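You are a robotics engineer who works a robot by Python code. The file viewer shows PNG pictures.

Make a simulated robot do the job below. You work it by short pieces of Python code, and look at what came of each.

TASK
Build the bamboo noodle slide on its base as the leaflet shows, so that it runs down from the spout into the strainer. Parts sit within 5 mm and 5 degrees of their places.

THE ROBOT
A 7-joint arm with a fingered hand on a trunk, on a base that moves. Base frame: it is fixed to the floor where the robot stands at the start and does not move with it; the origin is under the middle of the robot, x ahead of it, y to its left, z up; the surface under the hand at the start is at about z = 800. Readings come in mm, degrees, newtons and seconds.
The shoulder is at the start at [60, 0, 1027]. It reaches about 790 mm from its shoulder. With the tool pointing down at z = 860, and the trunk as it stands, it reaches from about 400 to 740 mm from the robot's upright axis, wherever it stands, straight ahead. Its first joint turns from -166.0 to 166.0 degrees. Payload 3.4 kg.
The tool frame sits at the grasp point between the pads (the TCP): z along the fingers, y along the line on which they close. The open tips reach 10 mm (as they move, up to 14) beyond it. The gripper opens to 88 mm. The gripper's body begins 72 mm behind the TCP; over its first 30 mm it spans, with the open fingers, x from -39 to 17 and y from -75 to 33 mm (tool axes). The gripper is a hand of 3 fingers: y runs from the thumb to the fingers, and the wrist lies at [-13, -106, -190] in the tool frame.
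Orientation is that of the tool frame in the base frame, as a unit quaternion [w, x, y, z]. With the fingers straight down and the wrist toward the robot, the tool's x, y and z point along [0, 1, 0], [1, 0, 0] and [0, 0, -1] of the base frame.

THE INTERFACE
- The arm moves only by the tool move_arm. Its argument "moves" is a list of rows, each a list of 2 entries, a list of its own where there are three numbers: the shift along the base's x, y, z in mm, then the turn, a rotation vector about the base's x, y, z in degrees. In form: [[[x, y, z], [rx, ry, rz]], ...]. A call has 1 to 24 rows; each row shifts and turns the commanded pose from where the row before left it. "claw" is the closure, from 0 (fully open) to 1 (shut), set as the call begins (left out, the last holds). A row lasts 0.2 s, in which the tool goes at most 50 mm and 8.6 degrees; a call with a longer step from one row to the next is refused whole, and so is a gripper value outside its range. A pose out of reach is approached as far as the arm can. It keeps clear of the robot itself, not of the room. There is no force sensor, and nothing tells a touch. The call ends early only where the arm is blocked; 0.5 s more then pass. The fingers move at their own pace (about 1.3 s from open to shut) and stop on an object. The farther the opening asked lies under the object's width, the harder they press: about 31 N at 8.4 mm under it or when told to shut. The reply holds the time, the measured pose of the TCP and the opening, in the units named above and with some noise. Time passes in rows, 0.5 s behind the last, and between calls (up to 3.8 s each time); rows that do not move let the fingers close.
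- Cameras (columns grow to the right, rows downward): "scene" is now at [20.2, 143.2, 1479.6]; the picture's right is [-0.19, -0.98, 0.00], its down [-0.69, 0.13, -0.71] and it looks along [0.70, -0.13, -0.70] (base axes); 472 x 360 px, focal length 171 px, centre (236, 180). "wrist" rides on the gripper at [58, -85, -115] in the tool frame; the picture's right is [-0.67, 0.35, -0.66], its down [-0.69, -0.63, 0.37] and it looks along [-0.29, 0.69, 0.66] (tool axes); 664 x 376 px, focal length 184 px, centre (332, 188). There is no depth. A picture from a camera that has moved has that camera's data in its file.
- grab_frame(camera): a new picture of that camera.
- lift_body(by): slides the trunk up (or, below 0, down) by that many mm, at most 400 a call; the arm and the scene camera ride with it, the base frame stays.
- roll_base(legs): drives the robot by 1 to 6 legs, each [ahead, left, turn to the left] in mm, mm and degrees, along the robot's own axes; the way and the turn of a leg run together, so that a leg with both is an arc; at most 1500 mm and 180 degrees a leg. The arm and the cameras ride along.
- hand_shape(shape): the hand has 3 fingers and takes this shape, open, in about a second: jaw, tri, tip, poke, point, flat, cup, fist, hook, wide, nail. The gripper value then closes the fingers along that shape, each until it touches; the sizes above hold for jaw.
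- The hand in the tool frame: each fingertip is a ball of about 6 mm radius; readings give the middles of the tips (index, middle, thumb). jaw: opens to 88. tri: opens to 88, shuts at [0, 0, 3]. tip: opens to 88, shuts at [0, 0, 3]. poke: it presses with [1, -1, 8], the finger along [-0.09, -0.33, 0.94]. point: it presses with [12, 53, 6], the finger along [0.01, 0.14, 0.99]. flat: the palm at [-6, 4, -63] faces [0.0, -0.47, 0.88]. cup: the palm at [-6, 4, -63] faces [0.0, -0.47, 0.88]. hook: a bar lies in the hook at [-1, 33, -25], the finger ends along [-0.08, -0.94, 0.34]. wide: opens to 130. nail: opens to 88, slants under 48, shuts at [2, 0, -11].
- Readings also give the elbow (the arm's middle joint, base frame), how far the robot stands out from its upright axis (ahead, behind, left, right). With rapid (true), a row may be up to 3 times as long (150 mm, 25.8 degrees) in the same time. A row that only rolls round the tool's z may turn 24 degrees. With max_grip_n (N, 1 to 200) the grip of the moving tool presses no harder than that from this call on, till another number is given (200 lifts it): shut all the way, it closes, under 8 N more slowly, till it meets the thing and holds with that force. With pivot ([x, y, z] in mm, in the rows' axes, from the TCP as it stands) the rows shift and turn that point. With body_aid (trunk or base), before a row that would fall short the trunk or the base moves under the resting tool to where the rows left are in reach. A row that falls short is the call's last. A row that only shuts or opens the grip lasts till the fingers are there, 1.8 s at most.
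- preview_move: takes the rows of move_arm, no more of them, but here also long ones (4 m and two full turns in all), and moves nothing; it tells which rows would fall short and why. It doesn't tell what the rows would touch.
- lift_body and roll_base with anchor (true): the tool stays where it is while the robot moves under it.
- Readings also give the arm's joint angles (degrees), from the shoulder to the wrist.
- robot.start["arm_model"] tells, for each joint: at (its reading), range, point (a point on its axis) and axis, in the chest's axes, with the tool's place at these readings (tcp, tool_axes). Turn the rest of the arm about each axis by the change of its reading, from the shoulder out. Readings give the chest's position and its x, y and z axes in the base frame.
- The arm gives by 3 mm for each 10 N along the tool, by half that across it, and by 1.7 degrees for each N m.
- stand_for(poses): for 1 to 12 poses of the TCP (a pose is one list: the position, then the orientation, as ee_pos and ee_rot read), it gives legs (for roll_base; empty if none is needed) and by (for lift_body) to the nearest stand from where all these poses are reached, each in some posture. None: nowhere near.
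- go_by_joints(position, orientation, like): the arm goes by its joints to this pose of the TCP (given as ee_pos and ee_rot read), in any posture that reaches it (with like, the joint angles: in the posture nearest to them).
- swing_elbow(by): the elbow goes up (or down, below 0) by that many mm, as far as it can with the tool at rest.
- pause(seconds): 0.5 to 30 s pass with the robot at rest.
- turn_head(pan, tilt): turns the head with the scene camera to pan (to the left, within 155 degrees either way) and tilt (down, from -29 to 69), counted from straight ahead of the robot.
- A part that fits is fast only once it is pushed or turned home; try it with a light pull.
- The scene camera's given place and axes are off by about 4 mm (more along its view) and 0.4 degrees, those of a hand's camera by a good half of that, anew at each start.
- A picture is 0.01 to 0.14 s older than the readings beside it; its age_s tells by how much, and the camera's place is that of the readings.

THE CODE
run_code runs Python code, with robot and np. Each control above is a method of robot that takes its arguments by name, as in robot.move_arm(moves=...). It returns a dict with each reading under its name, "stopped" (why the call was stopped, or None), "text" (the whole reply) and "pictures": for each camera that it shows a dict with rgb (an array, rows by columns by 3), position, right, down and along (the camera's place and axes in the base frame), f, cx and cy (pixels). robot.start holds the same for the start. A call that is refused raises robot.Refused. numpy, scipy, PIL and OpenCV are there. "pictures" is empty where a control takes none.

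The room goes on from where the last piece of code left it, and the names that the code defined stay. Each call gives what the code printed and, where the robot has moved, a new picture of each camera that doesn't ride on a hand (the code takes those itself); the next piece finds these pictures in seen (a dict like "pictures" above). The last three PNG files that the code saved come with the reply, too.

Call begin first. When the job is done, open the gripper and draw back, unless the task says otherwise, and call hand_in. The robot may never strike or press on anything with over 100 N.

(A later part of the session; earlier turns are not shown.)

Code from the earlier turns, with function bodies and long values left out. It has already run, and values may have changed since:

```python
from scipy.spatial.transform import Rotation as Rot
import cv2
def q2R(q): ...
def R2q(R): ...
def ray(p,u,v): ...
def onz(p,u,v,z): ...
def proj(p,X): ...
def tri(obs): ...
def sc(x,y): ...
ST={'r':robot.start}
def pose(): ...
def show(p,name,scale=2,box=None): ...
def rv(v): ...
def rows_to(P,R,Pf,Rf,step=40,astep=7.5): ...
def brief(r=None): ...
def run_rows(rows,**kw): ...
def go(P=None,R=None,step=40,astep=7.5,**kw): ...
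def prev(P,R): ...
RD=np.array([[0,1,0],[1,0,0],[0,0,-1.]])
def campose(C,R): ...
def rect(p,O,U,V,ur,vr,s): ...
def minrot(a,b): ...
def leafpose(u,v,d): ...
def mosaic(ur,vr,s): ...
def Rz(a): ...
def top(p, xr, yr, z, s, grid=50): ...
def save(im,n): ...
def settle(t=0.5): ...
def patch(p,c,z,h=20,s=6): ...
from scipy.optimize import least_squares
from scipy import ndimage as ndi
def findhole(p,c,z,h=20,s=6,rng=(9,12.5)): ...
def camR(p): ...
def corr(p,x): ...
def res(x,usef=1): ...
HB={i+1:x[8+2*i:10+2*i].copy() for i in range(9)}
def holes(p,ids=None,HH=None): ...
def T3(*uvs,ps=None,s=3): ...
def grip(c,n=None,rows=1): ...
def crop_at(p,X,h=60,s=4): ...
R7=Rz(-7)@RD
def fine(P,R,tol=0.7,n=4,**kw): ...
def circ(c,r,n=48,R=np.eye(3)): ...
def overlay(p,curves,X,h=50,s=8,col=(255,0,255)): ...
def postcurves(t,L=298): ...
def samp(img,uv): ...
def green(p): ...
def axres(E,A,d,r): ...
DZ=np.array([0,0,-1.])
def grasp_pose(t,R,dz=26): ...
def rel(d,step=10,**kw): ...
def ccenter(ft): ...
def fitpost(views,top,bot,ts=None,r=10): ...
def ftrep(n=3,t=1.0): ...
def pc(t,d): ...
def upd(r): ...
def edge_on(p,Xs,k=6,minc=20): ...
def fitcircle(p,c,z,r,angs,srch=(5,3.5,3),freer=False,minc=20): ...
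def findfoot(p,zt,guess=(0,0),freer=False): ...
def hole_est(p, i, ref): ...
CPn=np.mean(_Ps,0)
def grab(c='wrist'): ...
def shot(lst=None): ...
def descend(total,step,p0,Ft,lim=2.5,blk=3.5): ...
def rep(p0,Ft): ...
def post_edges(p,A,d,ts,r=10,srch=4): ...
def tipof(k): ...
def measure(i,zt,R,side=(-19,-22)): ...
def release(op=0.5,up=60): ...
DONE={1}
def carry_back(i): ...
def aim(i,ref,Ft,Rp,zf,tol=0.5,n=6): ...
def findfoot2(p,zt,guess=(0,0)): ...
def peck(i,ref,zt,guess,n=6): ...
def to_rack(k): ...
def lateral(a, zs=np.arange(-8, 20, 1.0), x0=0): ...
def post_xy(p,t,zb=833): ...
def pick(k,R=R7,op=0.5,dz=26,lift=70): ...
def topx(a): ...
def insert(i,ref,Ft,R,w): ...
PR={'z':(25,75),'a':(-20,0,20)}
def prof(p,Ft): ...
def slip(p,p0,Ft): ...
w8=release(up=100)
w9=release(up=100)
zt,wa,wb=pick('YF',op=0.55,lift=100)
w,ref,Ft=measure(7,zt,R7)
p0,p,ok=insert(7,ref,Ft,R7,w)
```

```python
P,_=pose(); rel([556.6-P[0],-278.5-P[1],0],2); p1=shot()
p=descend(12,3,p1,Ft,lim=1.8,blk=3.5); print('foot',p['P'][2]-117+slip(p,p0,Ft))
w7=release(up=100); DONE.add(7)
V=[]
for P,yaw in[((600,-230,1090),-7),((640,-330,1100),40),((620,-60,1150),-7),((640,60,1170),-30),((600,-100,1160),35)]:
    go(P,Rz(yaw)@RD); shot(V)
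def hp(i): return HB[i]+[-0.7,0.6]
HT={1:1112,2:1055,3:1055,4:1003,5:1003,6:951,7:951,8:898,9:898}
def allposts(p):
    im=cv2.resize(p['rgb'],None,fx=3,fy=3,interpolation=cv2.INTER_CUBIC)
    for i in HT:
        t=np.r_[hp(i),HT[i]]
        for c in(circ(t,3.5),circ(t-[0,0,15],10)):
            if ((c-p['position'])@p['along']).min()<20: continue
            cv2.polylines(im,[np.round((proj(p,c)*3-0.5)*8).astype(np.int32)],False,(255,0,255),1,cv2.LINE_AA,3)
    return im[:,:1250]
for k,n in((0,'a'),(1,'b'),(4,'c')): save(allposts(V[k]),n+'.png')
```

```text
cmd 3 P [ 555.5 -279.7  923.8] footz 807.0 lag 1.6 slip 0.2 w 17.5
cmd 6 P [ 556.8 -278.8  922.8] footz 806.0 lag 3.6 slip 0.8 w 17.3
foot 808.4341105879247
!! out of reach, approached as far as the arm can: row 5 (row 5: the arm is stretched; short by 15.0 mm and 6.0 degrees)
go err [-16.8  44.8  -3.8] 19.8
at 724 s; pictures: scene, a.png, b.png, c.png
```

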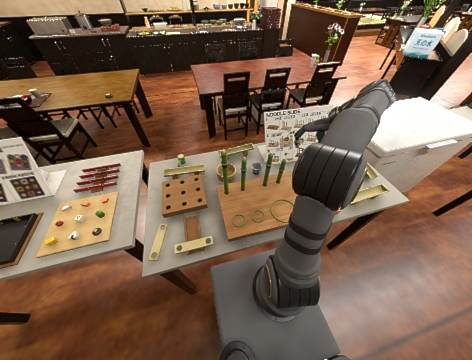

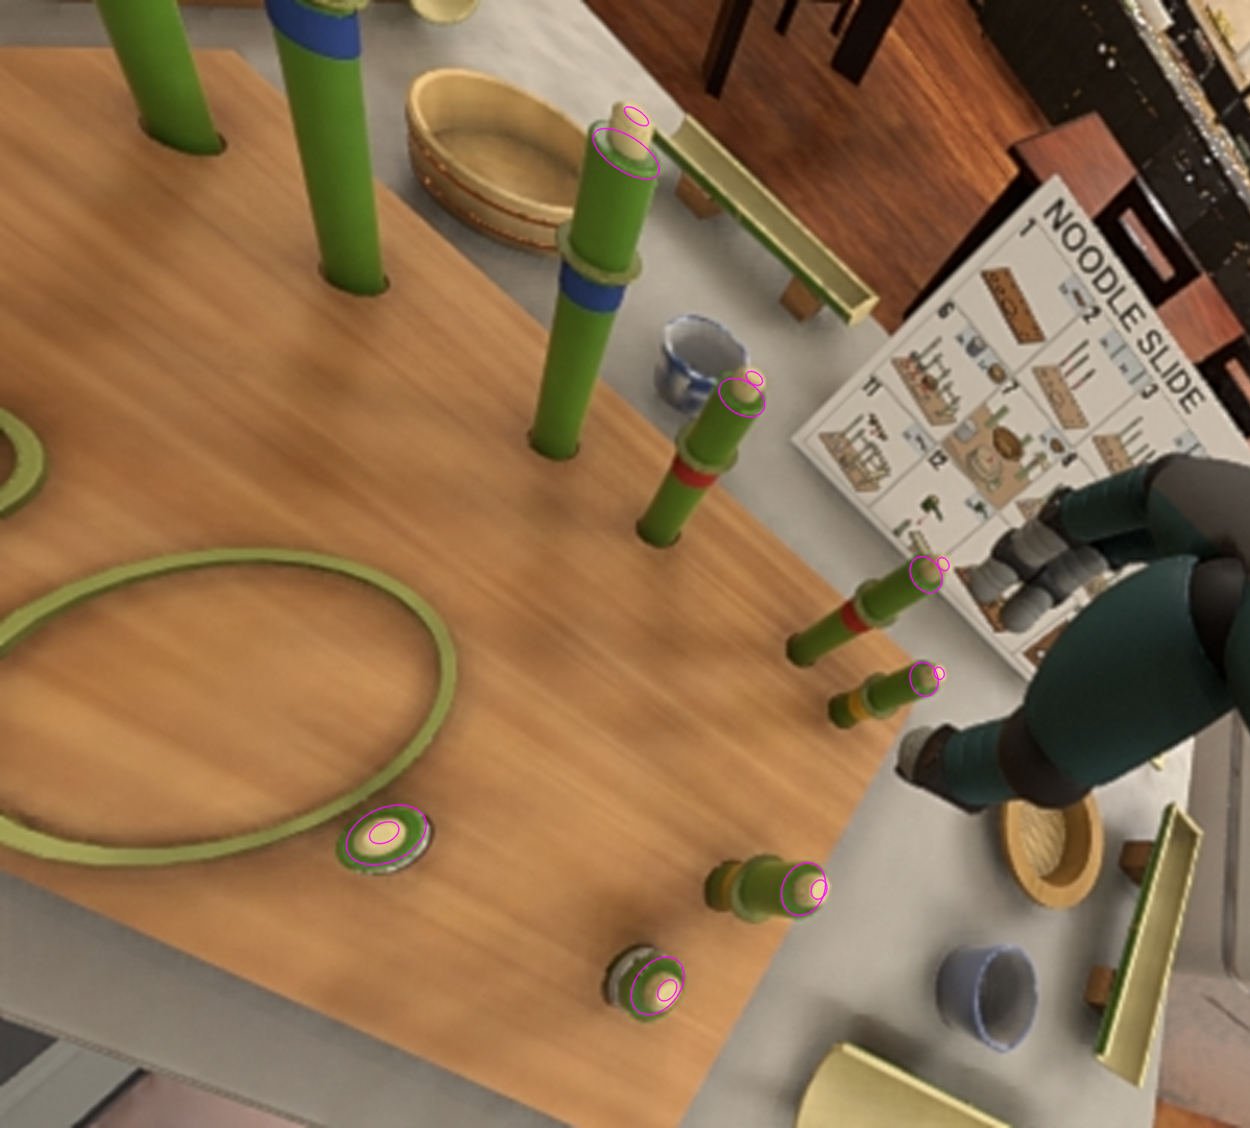

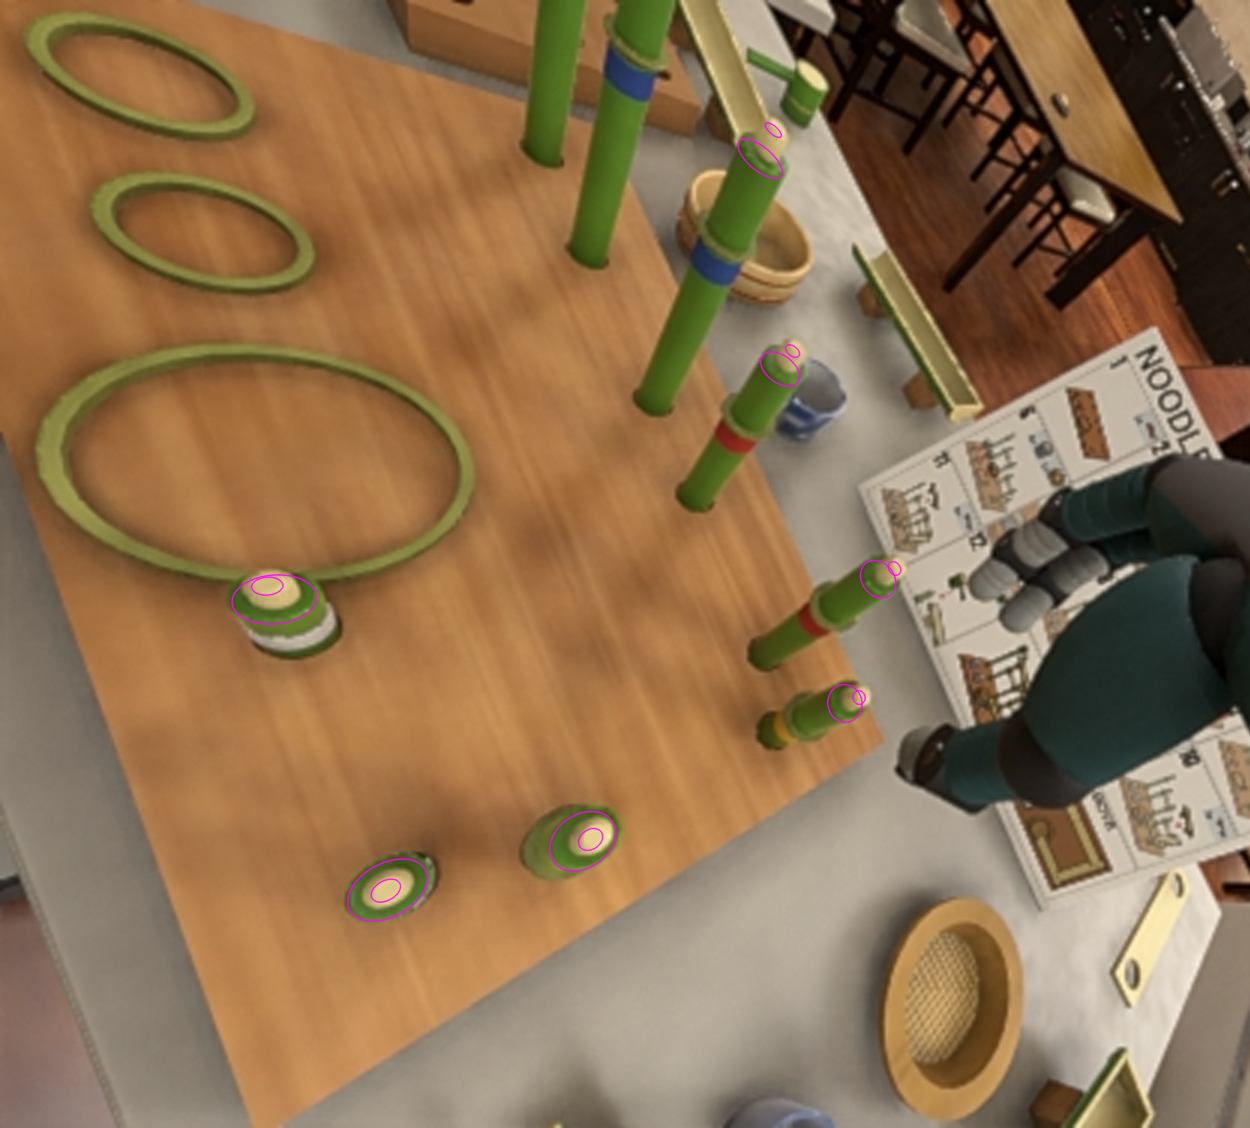

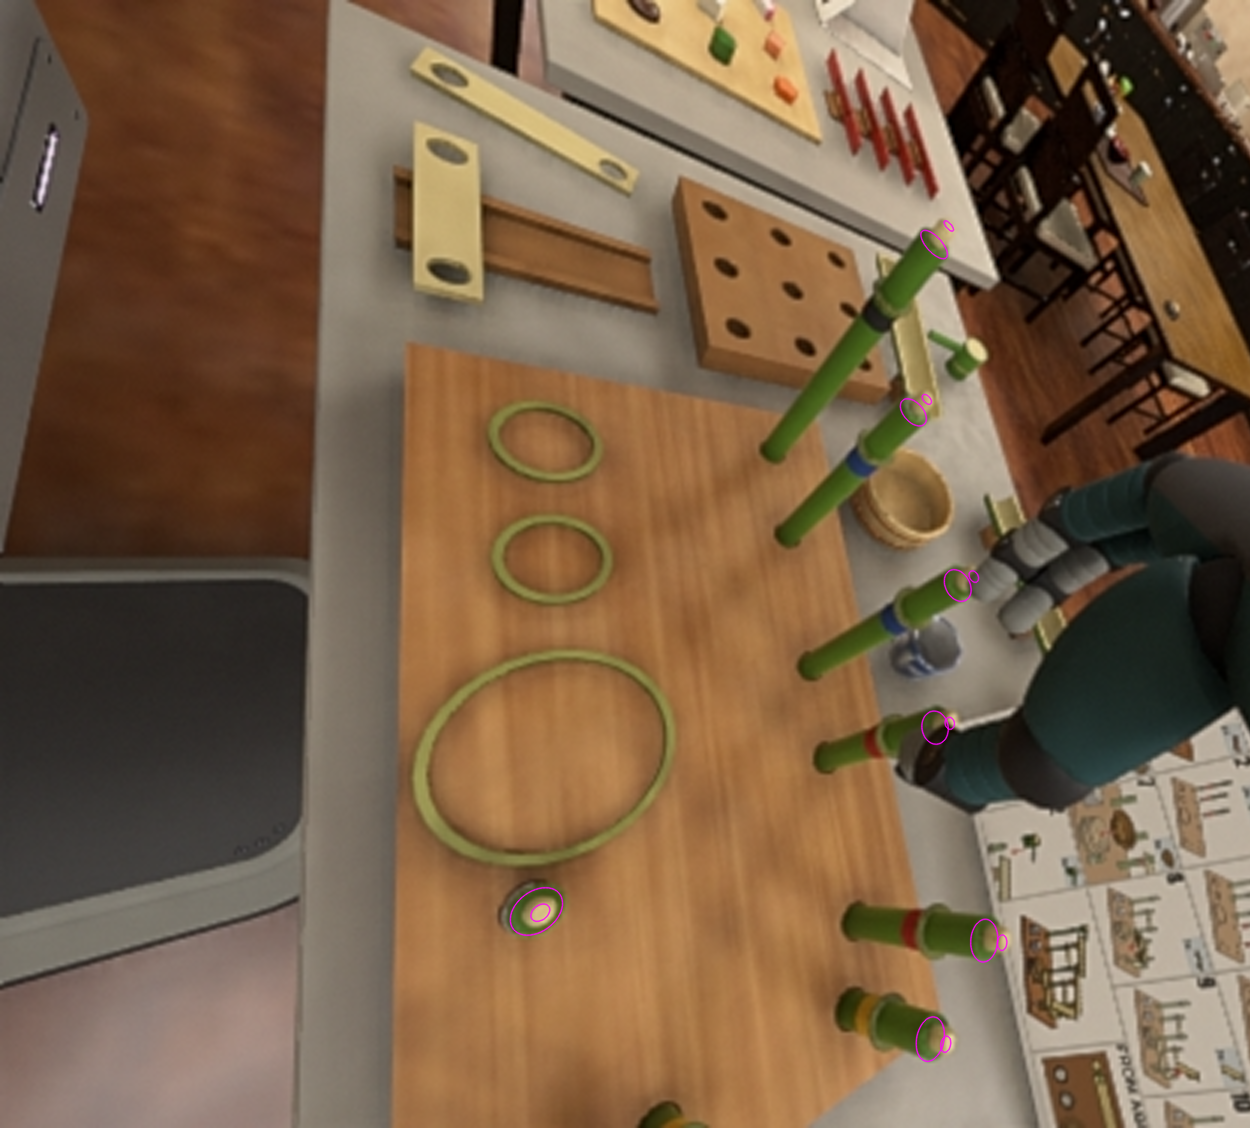

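```python
print(prev([557,366,830],R7))
go([620,200,1165],R7); go([590,340,1000],R7); go([575,345,900],R7); brief()
TB=[]; shot(TB)
go([600,400,930],Rz(20)@RD); shot(TB); brief()
save(top(TB[0],(490,720),(260,560),822.6,4),'a.png'); save(top(TB[1],(490,720),(260,560),822.6,4),'b.png'); show(TB[0],'w.png',2)
```

```text
would fall short: row 2, 3 (row 2: joint 4 at its end (1 is at the shoulder); short by 114.0 mm and 8.0 degrees; another posture of the arm reaches the last pose; with body_aid the robot looks for a place from which the rows are in reach)
fingertips at the last pose, as now bent (base frame): [[586.0, 368.0, 827.0], [584.0, 353.0, 827.0], [530.0, 368.0, 828.0]]
go err [ 1.7 -2.8  0.8] 0.5
t 731.0 pos [573.5 343.8 900.2] q [0.0, 0.747, 0.665, 0.002] w 43.5 J [  3.7  21.4  57.8 139.6 -92.9  44.5 129.4] elb [ 397.3  158.3 1335.2] base [218.0, 153.0, -6.5] chestz 1097.2
t 733.3 pos [600.4 401.  927.1] q [0.003, 0.576, 0.817, -0.001] w 43.5 J [  8.5  22.4  60.8 131.4 -93.7  30.1 101.1] elb [ 402.1  150.2 1333.8] base [218.0, 153.0, -6.5] chestz 1096.7
at 733 s; pictures: scene, a.png, b.png, w.png
```

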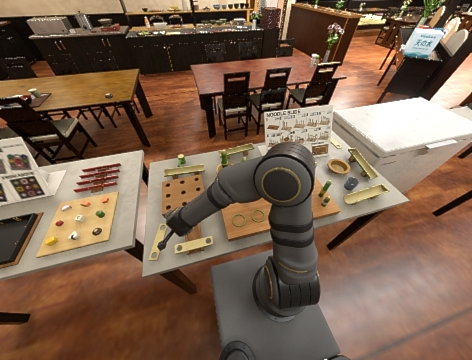

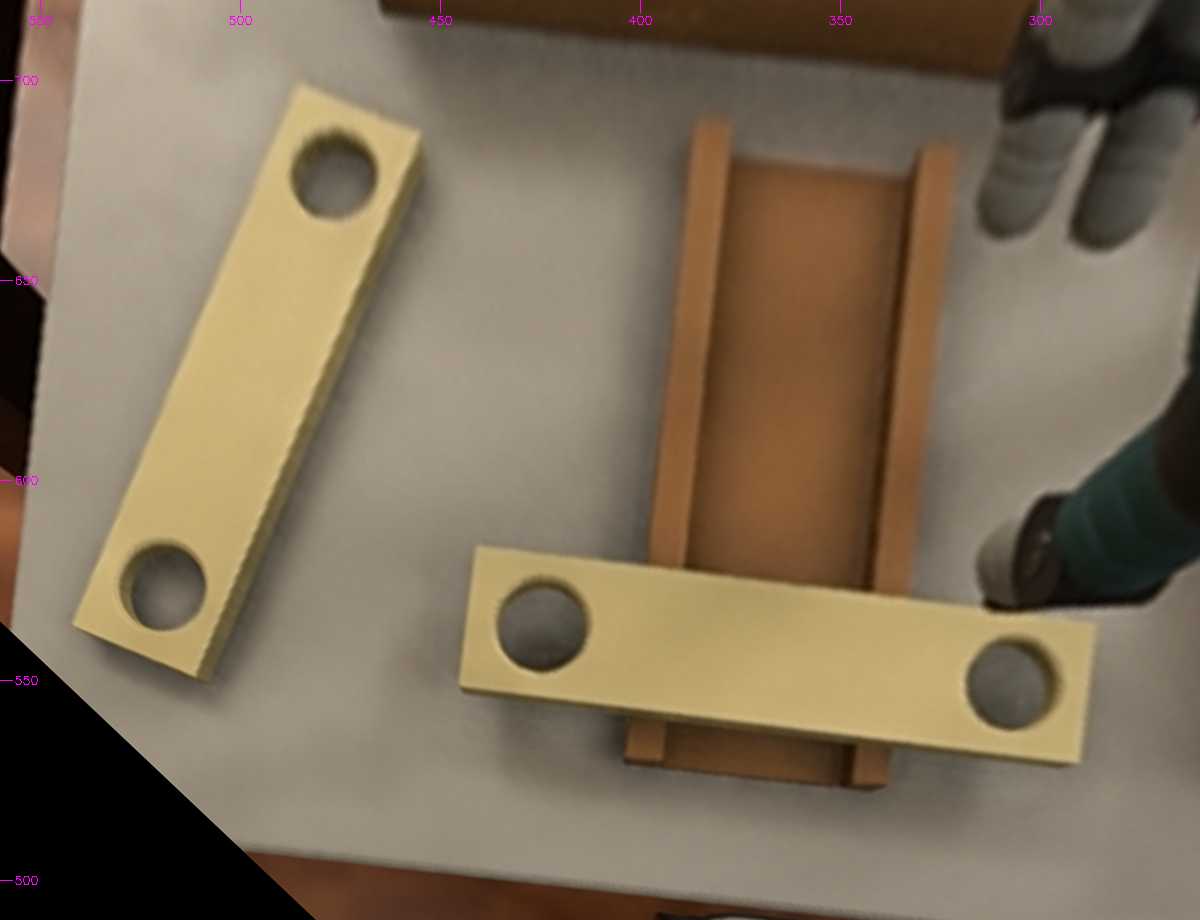

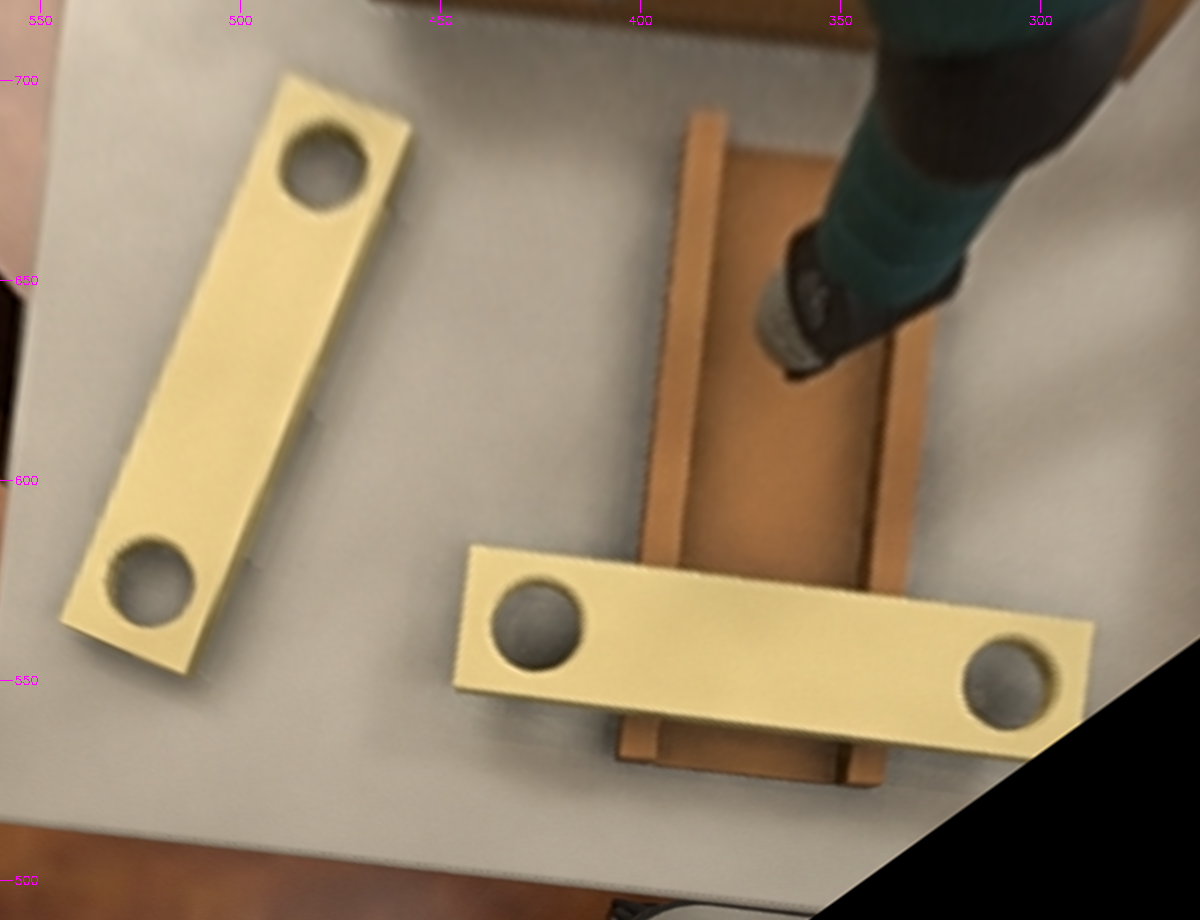

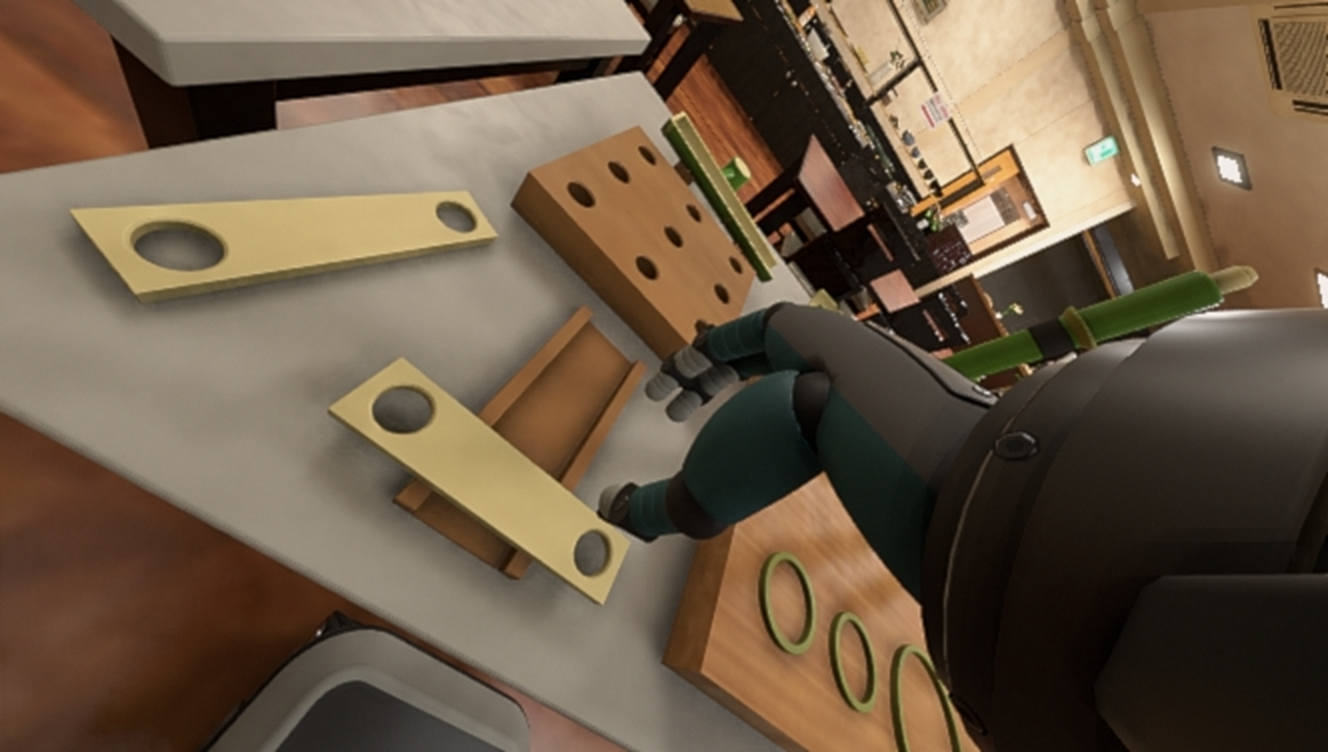

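```python
go([620,380,960],R7)
r=upd(robot.roll_base(legs=[[-70,10,0]])); brief()
print(prev([557,366,820],R7))
def grad_edge(p,X,n,sr,sign=0,minc=3):
    # strongest colour step along direction n around X (arrays of points), returns offsets (nan if none)
    ss=np.arange(-sr-0.6,sr+0.61,0.15); P=X[:,None,:]+ss[None,:,None]*n[:,None,:]; uv=proj(p,P)
    ok=(uv.min((1,2))>1)&(uv[...,0].max(1)<662)&(uv[...,1].max(1)<374)&(((P-p['position'])@p['along']).min(1)>10)
    a=p['rgb'].astype(float); col=np.stack([samp(a[...,c],uv) for c in range(3)],-1)
    col=ndi.gaussian_filter1d(col,2.5,axis=1,mode='nearest'); g=np.gradient(col,axis=1)
    m=np.linalg.norm(g,axis=2) if sign==0 else sign*g.sum(2)/np.sqrt(3)
    k=np.argmax(m[:,4:-4],1)+4; mm=m[np.arange(len(k)),k]
    off=ss[k].copy(); off[~ok|(mm<minc*0.15)|(k==4)|(k==len(ss)-5)]=np.nan
    return off,mm
HANDMASK=None
def dark_at(p,X):
    uv=proj(p,X); a=p['rgb'].astype(float); c=np.stack([samp(a[...,i],uv) for i in range(3)],-1); return c
def tie_model(L=160,W=36,rh=12):
    pts=[];ns=[]
    for x in np.arange(-L/2+3,L/2-2,4):
        for s in(-1,1): pts.append([x,s*W/2,0]); ns.append([0,s,0])
    for y in np.arange(-W/2+3,W/2-2,3):
        for s in(-1,1): pts.append([s*L/2,y,0]); ns.append([s,0,0])
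    for s in(-1,1):
        for a in np.radians(np.arange(0,360,12)): pts.append([s*60+rh*np.cos(a),rh*np.sin(a),0]); ns.append([-np.cos(a),-np.sin(a),0])
    return np.array(pts),np.array(ns,float)
def yellowish(c): return (c[...,0]>70)&(c[...,2]<0.75*c[...,1])&(c[...,1]>0.78*c[...,0])&(c[...,1]<1.05*c[...,0])
def fit_model(views,C,R,model,inside=yellowish,srs=(4,2.5,1.5,1.5),prior=(20,20,20,10,10,10),sign=-1,verbose=True):
    M,N=model; C=np.array(C,float); C0=C.copy(); R0=R.copy()
    for sr in srs:
        obs=[]
        for p in views:
            X=C+M@R.T; n=N@R.T
            off,mm=grad_edge(p,X,n,sr,sign,minc=6)
            ok=~np.isnan(off); ok[ok]=inside(dark_at(p,X[ok]+n[ok]*(off[ok,None]-2.2)))
            E=X[ok]+n[ok]*off[ok,None]; d=E-p['position']; d/=np.linalg.norm(d,axis=1)[:,None]
            t=np.cross(n[ok],R[:,2]); pl=np.cross(d,t); pl/=np.linalg.norm(pl,axis=1)[:,None]
            obs.append((p['position'],pl,M[ok]))
        def f(x):
            Rn=rv(x[3:])@R; Cn=C+x[:3]
            return np.r_[np.concatenate([((Cn+m@Rn.T-c)*pl).sum(1) for c,pl,m in obs]),(Cn-C0)/prior[:3]*1.5,np.degrees(Rot.from_matrix(Rn@R0.T).as_rotvec())/prior[3:]*1.5]
        so=least_squares(f,np.zeros(6),loss='soft_l1',f_scale=0.25); C=C+so.x[:3]; R=rv(so.x[3:])@R
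    if verbose: print('fit',C,'rot',np.degrees(Rot.from_matrix(R).as_rotvec()),'n',[len(o[1]) for o in obs],'med res %.2f'%np.median(np.abs(so.fun)))
    return C,R
def tie_curves(C,R,L=160,W=36):
    rc=np.array([[-L/2,-W/2,0],[L/2,-W/2,0],[L/2,W/2,0],[-L/2,W/2,0],[-L/2,-W/2,0]])
    return [C+rc@R.T,circ(C+R[:,0]*60,12,R=R),circ(C-R[:,0]*60,12,R=R)]
TM=tie_model()
for v in TB: Cb,Rb=fit_model([v],[557,366,820],Rz(83),TM,prior=(20,20,20,0.2,0.2,10))
save(overlay(TB[1],tie_curves(Cb,Rb),Cb,110,5),'r.png')
```

```text
t 736.0 pos [550.2 399.5 961. ] q [-0.001, 0.747, 0.664, 0.001] w 43.5 J [  5.4  19.8  61.1 125.  -74.9  46.6 107. ] elb [ 321.6  178.3 1341. ] base [151.1, 177.2, -6.5] chestz 1097.2
every row is in reach
fingertips at the last pose, as now bent (base frame): [[585.0, 368.0, 817.0], [583.0, 353.0, 817.0], [528.0, 368.0, 818.0]]
fit [557.6 364.9 819. ] rot [-0.  -0.  82.9] n [159] med res 0.14
fit [557.3 365.9 819.4] rot [-0.  -0.  82.9] n [152] med res 0.15
at 736 s; pictures: scene, r.png
```

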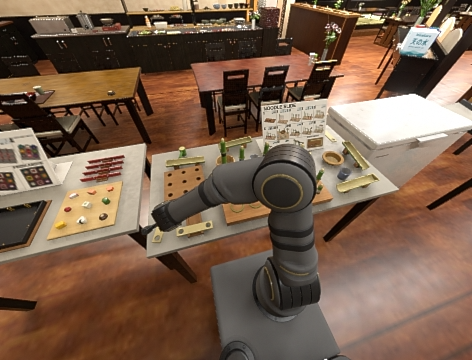

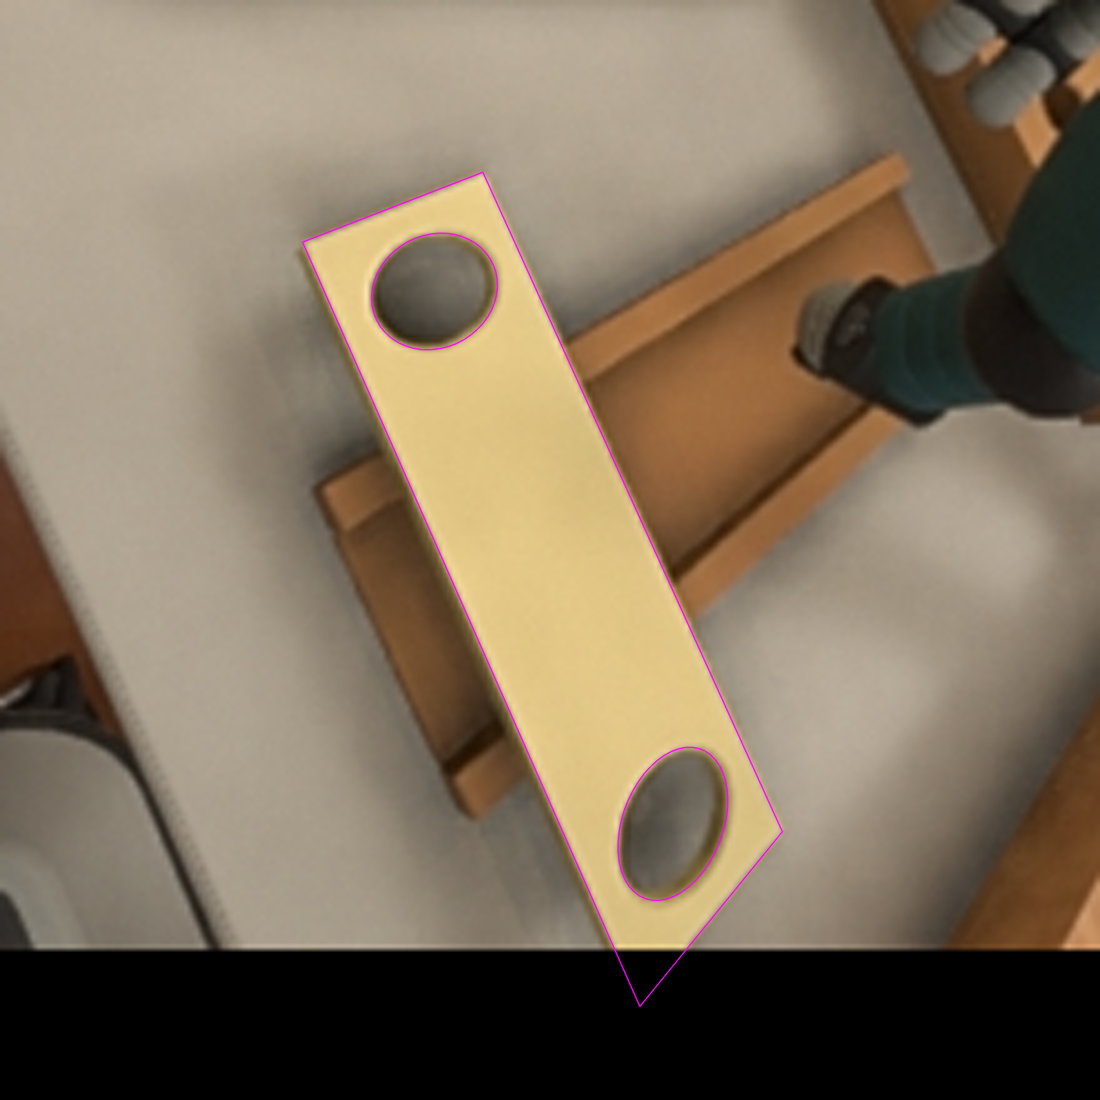

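```python
FLAT=(20,20,20,0.2,0.2,10)
def yawof(R): return np.degrees(np.arctan2(R[1,0],R[0,0]))
go([557,366,870],R7,claw=0.35); w=shot(); Cb,Rb=fit_model([w],Cb,Rb,TM,prior=FLAT)
Rg=Rz(yawof(Rb)-90)@RD
go(Cb+[0,0,18],Rg,step=10); go(Cb+[0,0,2],Rg,step=4)
for it in range(4):
    w=shot(); Cb,Rb=fit_model([w],Cb,Rb,TM,prior=(20,20,3,0.2,0.2,10)); e=Cb+[0,0,0.7]-w['P']; print('err',e)
    if np.abs(e).max()<1.1: break
    if it<3: rel(e*0.85)
save(overlay(w,tie_curves(Cb,Rb),Cb,130,4),'r.png')
```

```text
fit [556.8 365.4 819.8] rot [-0.  -0.  82.9] n [120] med res 0.14
fit [558.  364.5 819.4] rot [-0.  -0.  82.9] n [115] med res 0.22
err [ 1.4 -2.1 -1. ]
fit [557.8 364.6 820.6] rot [-0.1 -0.1 82.9] n [115] med res 0.23
err [ 0.1 -0.2  0.2]
at 742 s; pictures: scene, r.png
```

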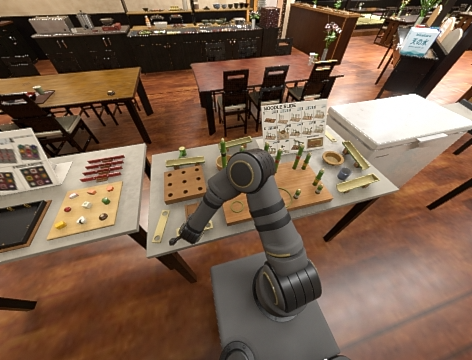

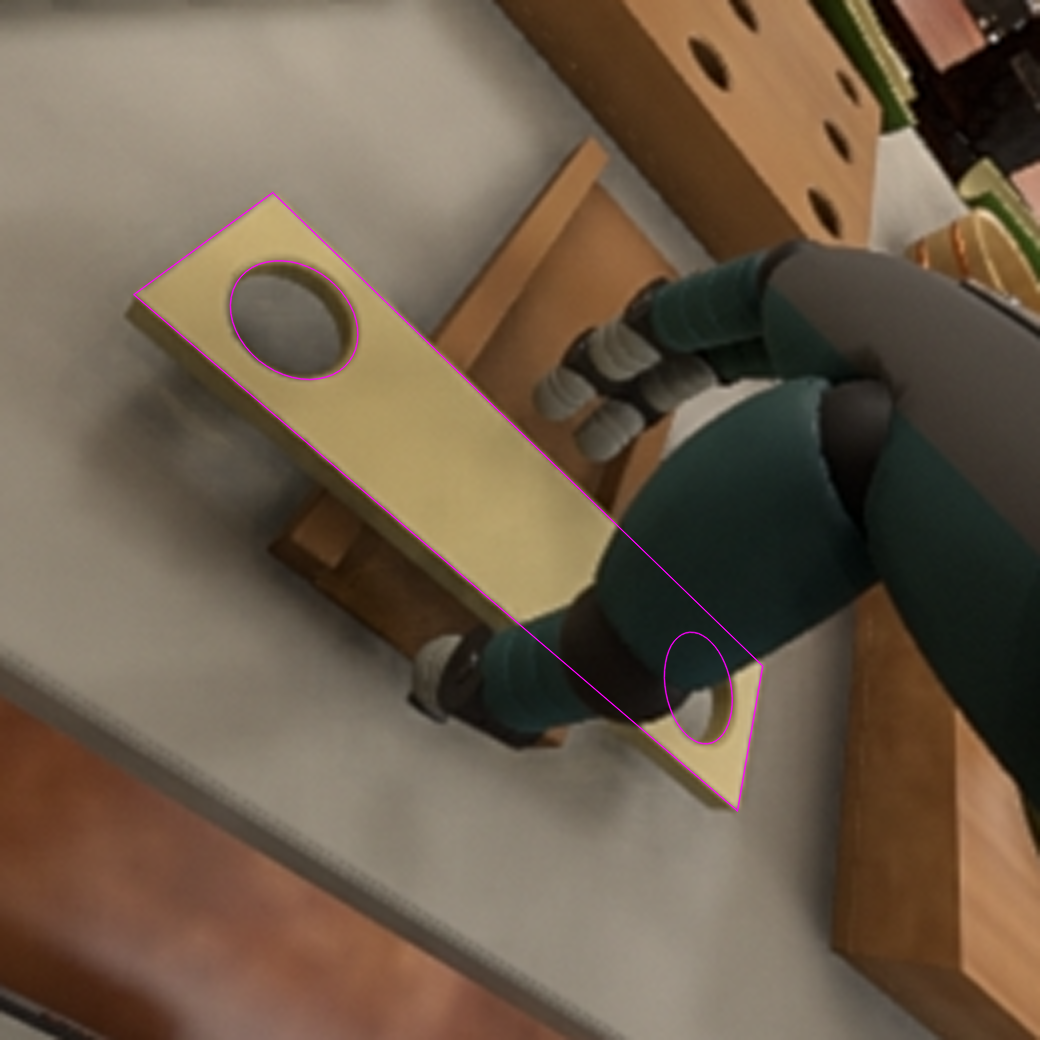

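```python
grip(0.53); grip(0.645,rows=2); r=settle(); print(r['grip_width'],r['fingertips'])
def inhand(w,C,R): return w['R'].T@(C-w['P']), w['R'].T@R
def fit_held(w,Ct,Rt,model=None,**kw):
    C,R=fit_model([w],w['P']+w['R']@Ct,w['R']@Rt,model or TM,verbose=False,**kw); Ct,Rt=inhand(w,C,R)
    print('held at',Ct,'world',C,'rot',np.degrees(Rot.from_matrix(Rz(-yawof(R))@R).as_rotvec())[:2],'yaw %.1f'%yawof(R)); return Ct,Rt,C,R
Ct,Rt=inhand(w,Cb,Rb)
w1=shot(); Ct,Rt,C,R=fit_held(w1,Ct,Rt)
rel([0,0,15],4); w2=shot(); Ct,Rt,C,R=fit_held(w2,Ct,Rt); print(ST['r']['grip_width'])
settle(2); w2=shot(); Ct,Rt,C,R=fit_held(w2,Ct,Rt); print(ST['r']['grip_width'])
save(overlay(w2,tie_curves(C,R),C,130,4),'r.png')
```

```text
31.6 [[8.4, 22.1, 3.3], [-6.1, 21.9, 3.1], [0.6, -22.7, 3.7]]
held at [0.7 2.1 1.3] world [559.9 365.3 819.8] rot [-1.6  1.9] yaw 82.0
held at [0.7 2.2 0.9] world [560.2 366.7 835.3] rot [-2.1  1.1] yaw 81.8
32.7
held at [0.7 2.2 0.9] world [560.2 366.6 835.2] rot [-2.  1.] yaw 81.8
32.7
at 751 s; pictures: scene, r.png
```

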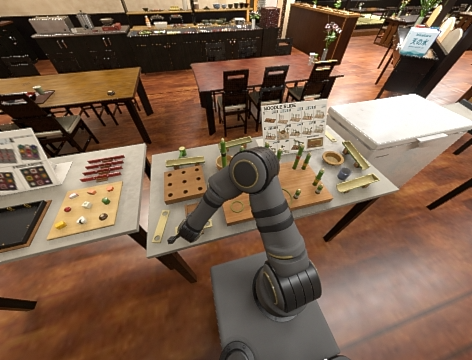

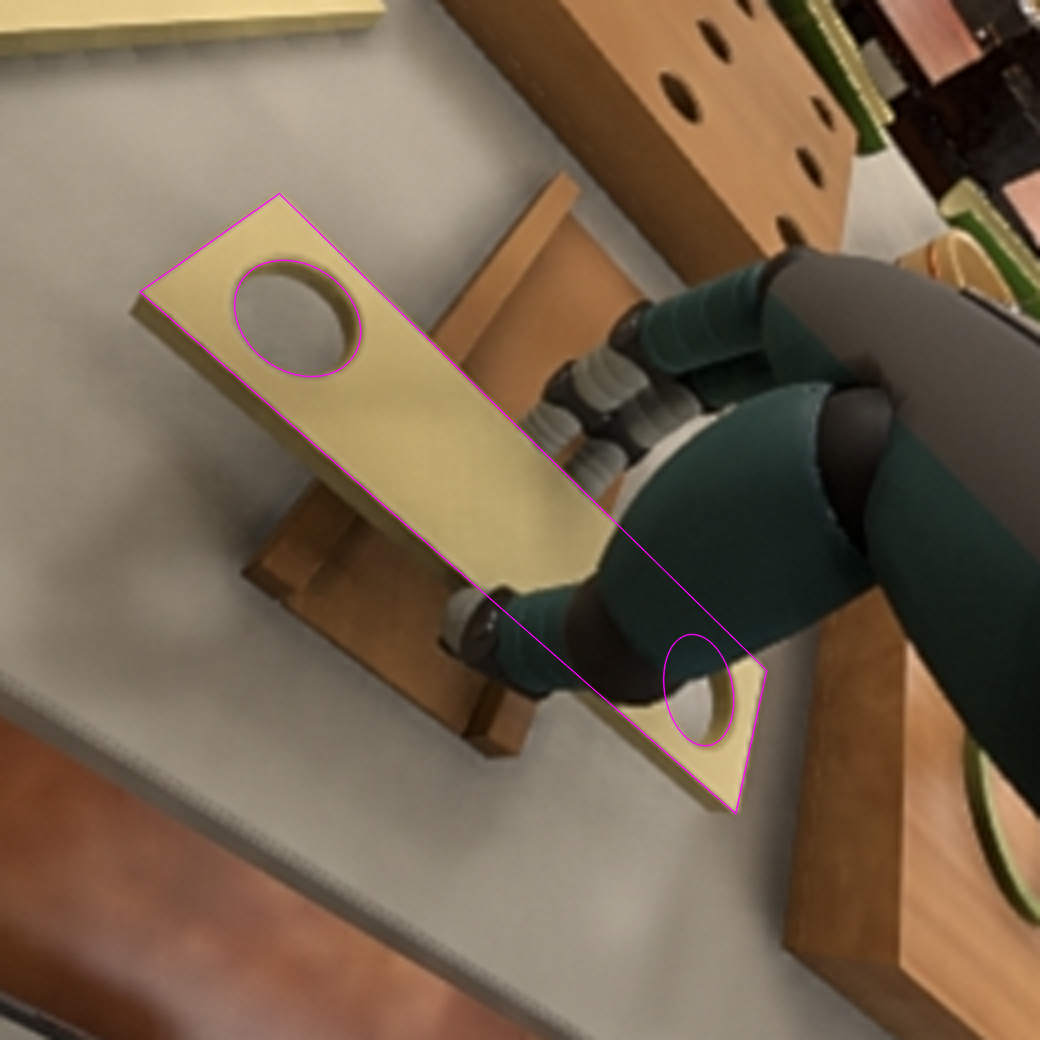

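```python
def top_xy(views,t,ts=np.arange(20,56,1.5),r=10.3):
    t=np.array(t,float)
    for sr in(5,3):
        Es=[post_edges(p,t,DZ,ts,r,sr) for p in views]; E=sum(Es,[])
        so=least_squares(lambda x:np.r_[axres(E,t+[x[0],x[1],0],DZ,x[2]),x[:2]*0.1,(x[2]-10.3)],[0,0,10.3],loss='soft_l1',f_scale=0.3); t[:2]+=so.x[:2]
    print('post',t,'r %.2f'%so.x[2],[len(e) for e in Es],'res',[round(float(np.median(axres(e,t,DZ,so.x[2]))),1) if e else None for e in Es])
    return t
go([560,366,1000],R7); go([600,250,1150],R7)
V=[]
for P in[(700,30,1150),(790,-10,1150),(770,-110,1120)]:
    go(P,R7); shot(V)
t2=top_xy(V,np.r_[hp(2),1055]); t3=top_xy(V,np.r_[hp(3),1055]); print(np.linalg.norm(t2-t3))
def pc2(t): return [circ(t,4),circ(t-[0,0,4],6),circ(t-[0,0,14],10.3),circ(t-[0,0,62],14)]
save(np.vstack([np.hstack([overlay(v,pc2(t),t-[0,0,30],45,5) for v in V]) for t in(t2,t3)]),'r.png')
```

```text
go err [-0.6 -3.  -1. ] 0.6
post [ 736.1   67.2 1055. ] r 9.98 [48, 1, 21] res [0.0, -0.9, -0.1]
post [ 720.8  -49.8 1055. ] r 10.52 [15, 24, 30] res [0.7, -0.1, -0.1]
117.98316544490378
at 760 s; pictures: scene, r.png
```

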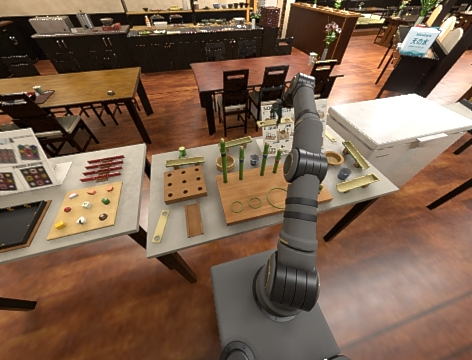

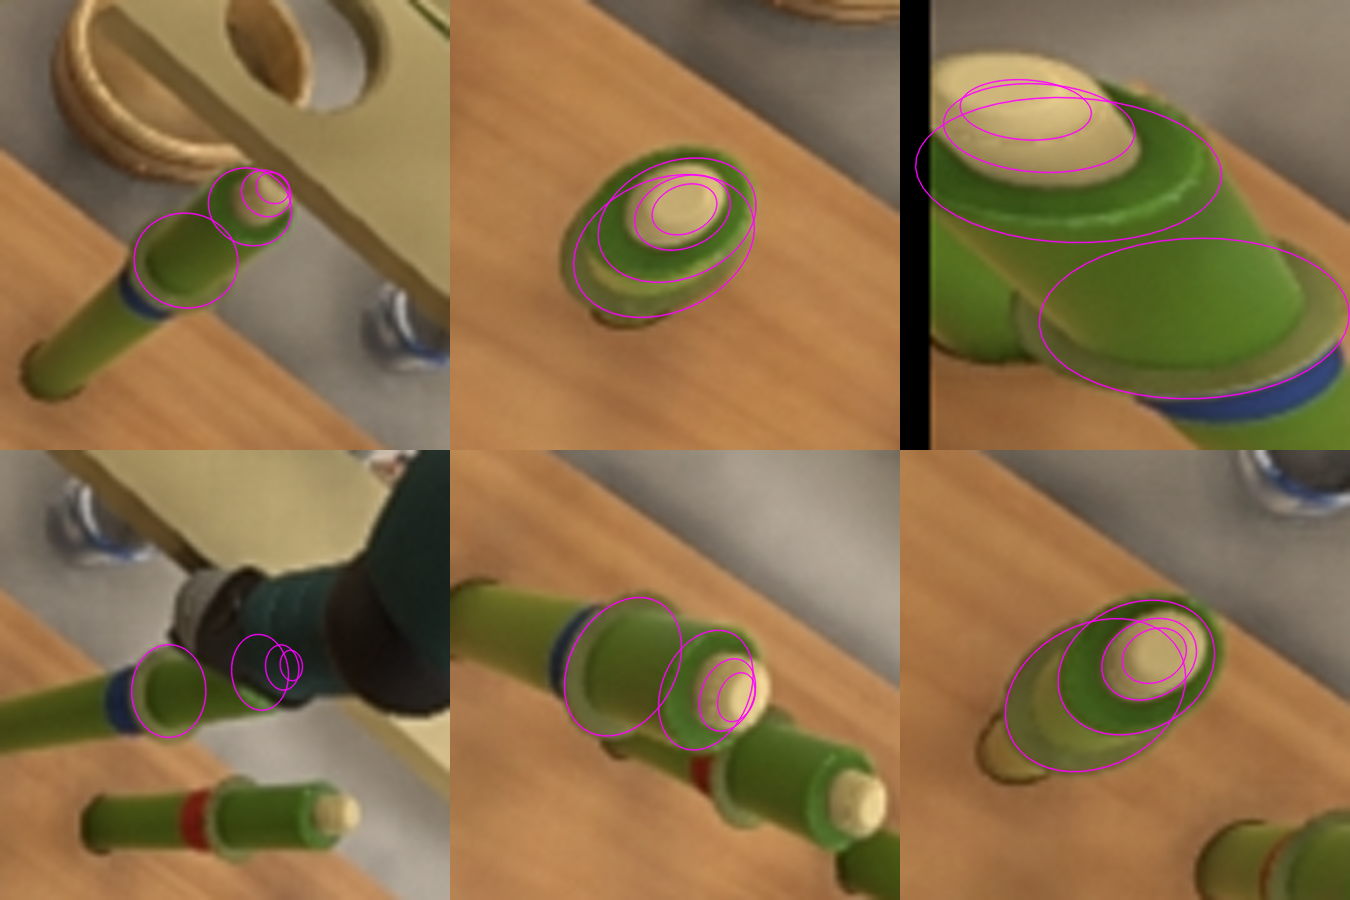

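```python
def nadir(t,R,dz=55):
    P=np.r_[t[:2],t[2]+dz]-R@np.array([CPn[0],CPn[1],0]); go(P,R); return shot()
def peg_fit(p,t):
    c,r,n,sd=fitcircle(p,t,t[2]-5,7,np.radians(np.arange(0,360,10)),srch=(3.5,2.5,2.2),freer=True,minc=40)
    c2=fitcircle(p,c,t[2]-15,11,np.radians(np.arange(0,360,10)),srch=(2,1.5),freer=True,minc=15)
    print('peg',c,'r %.2f'%r,n,'sd %.2f'%sd,'cam off',p['position'][:2]-c,'shoulder',c2 and (c2[0],round(c2[1],2),c2[2]))
    return np.r_[c,t[2]]
n3=nadir(t3,R7,60); T3_=peg_fit(n3,t3+[0,0,2])
n2=nadir(t2,R7,60); T2_=peg_fit(n2,t2+[0,0,2])
print(np.linalg.norm(T2_-T3_),np.degrees(np.arctan2(*(T2_-T3_)[1::-1])))
# height from the oblique view of the other post
def pc2(t): return [circ(t,4),circ(t-[0,0,4],7),circ(t-[0,0,15],11),circ(t-[0,0,62],15)]
save(np.vstack([np.hstack([overlay(v,pc2(t),t-[0,0,30],45,5) for v in (n2,n3,V[0])]) for t in(T2_,T3_)]),'r.png')
```

```text
!! out of reach, approached as far as the arm can: row 1 (row 1: the arm is stretched; short by 23.0 mm and 0.0 degrees)
go err [-22.8   7.7   2. ] 0.4
peg [722.  -51.5] r 6.34 36 sd 0.17 cam off [-22.6  10. ] shoulder (array([721.9, -51.4]), np.float64(10.69), 36)
peg [736.   67.9] r 6.01 36 sd 0.06 cam off [-0.5 -1.2] shoulder (array([735.4,  68.2]), np.float64(11.4), 36)
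120.25968307229373 83.35223519764234
at 764 s; pictures: scene, r.png
```

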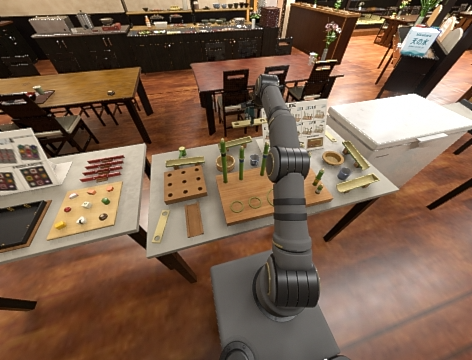

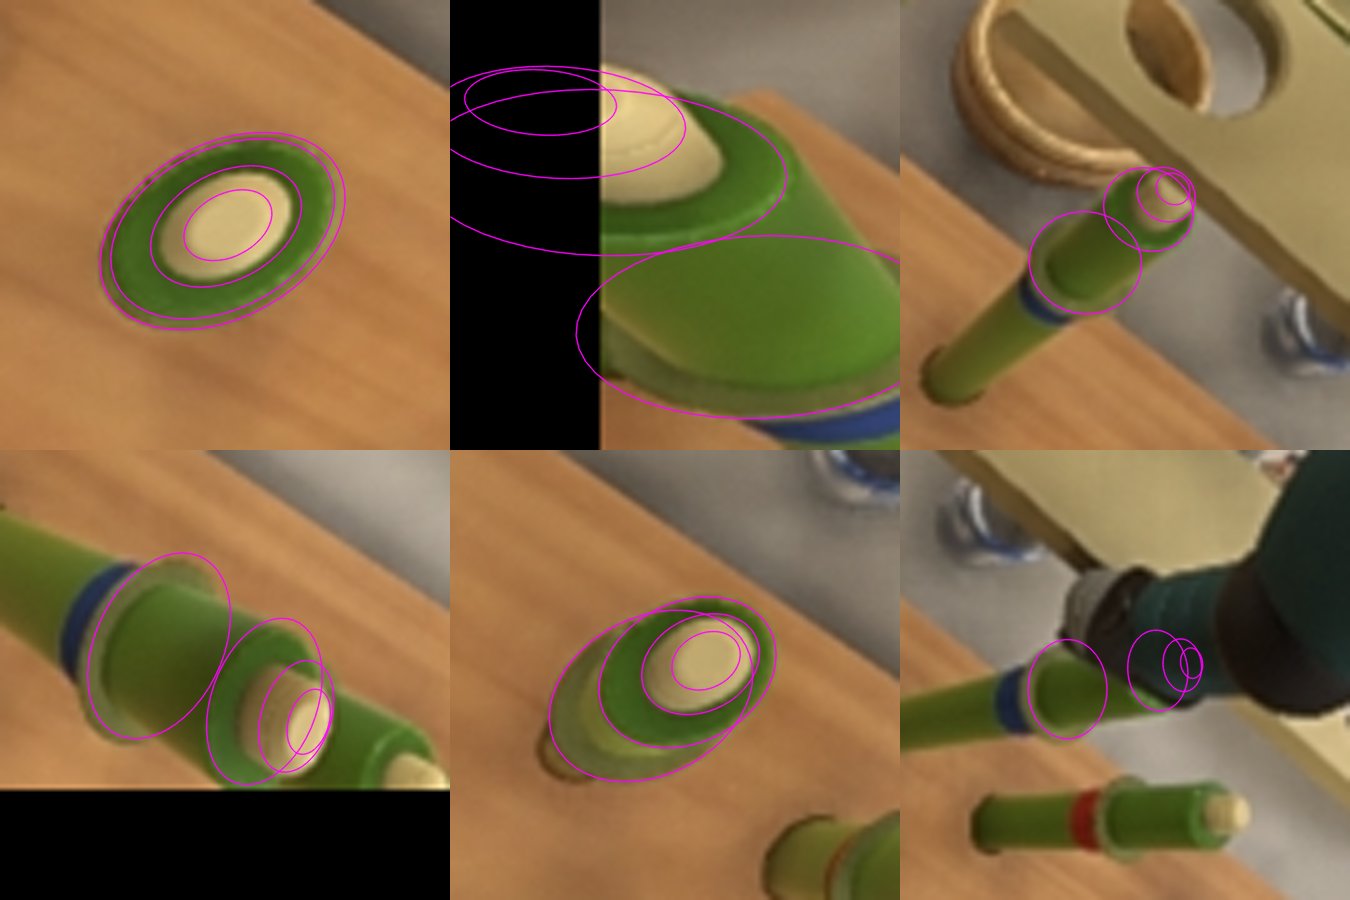

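```python
def obj_to(Cw,Rw,Ct,Rt):
    R=Rw@Rt.T; return np.asarray(Cw)-R@Ct,R
def servo_obj(Cw,Rw,Ct,Rt,tol=0.7,atol=0.4,n=5,zt=1.5):
    for it in range(n):
        p=shot(); C=p['P']+p['R']@Ct; R=p['R']@Rt; e=Cw-C; ea=np.degrees(Rot.from_matrix(Rw@R.T).as_rotvec())
        print(' servo',e,np.round(ea,2).tolist())
        if np.linalg.norm(e[:2])<tol and abs(e[2])<zt and abs(ea[2])<atol and np.abs(ea).max()<1: break
        if it<n-1: upd(robot.move_arm(moves=[[(e*0.85).tolist(),(ea*0.85).tolist()]],pivot=(p['R']@Ct).tolist()))
    return p
Cm=(T2_+T3_)/2; Rw=Rz(83.35)
P,R=obj_to(np.r_[Cm[:2],1100],Rw,Ct,Rt); go(P,R)
P,R=obj_to(np.r_[Cm[:2],1072],Rw,Ct,Rt); go(P,R,step=8)
w=shot(); Ct,Rt,C,R=fit_held(w,Ct,Rt)
p=servo_obj(np.r_[Cm[:2],1068],Rw,Ct,Rt,tol=1.5,n=3)
rel([0,0,-15],4)
p=servo_obj(np.r_[Cm[:2],1052],Rw,Ct,Rt,n=6); _,_,C,R=fit_held(p,Ct,Rt)
save(overlay(p,tie_curves(C,R)+pc2(T2_)+pc2(T3_),C,130,4),'r.png')
```

```text
held at [0.1 1.2 0.1] world [ 727.5    9.8 1073.5] rot [1.6 0.8] yaw 83.1
 servo [ 1.5 -1.6 -5.5] [0.55, -1.72, 0.3]
 servo [-0.   1.8 -0.4] [0.32, -0.48, -0.11]
 servo [-1.2 -2.  -0. ] [0.03, 0.29, -0.04]
 servo [-0.5 -0.4 -1.9] [0.06, 0.34, -0.09]
 servo [ 0.1 -0.9  1.3] [-0.15, -0.29, -0.07]
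 servo [-0.6 -1.1 -0.5] [0.04, 0.31, -0.05]
 servo [ 1.6  0.8 -0.8] [-0.09, -0.09, -0.02]
 servo [-1.5  1.   0.7] [-0.05, -0.2, -0.13]
 servo [ 0.8 -0.1  0.9] [0.03, -0.06, 0.24]
held at [0.4 1.9 1.3] world [ 728.8    8.5 1050. ] rot [-0.   1.2] yaw 83.3
at 779 s; pictures: scene, r.png
```

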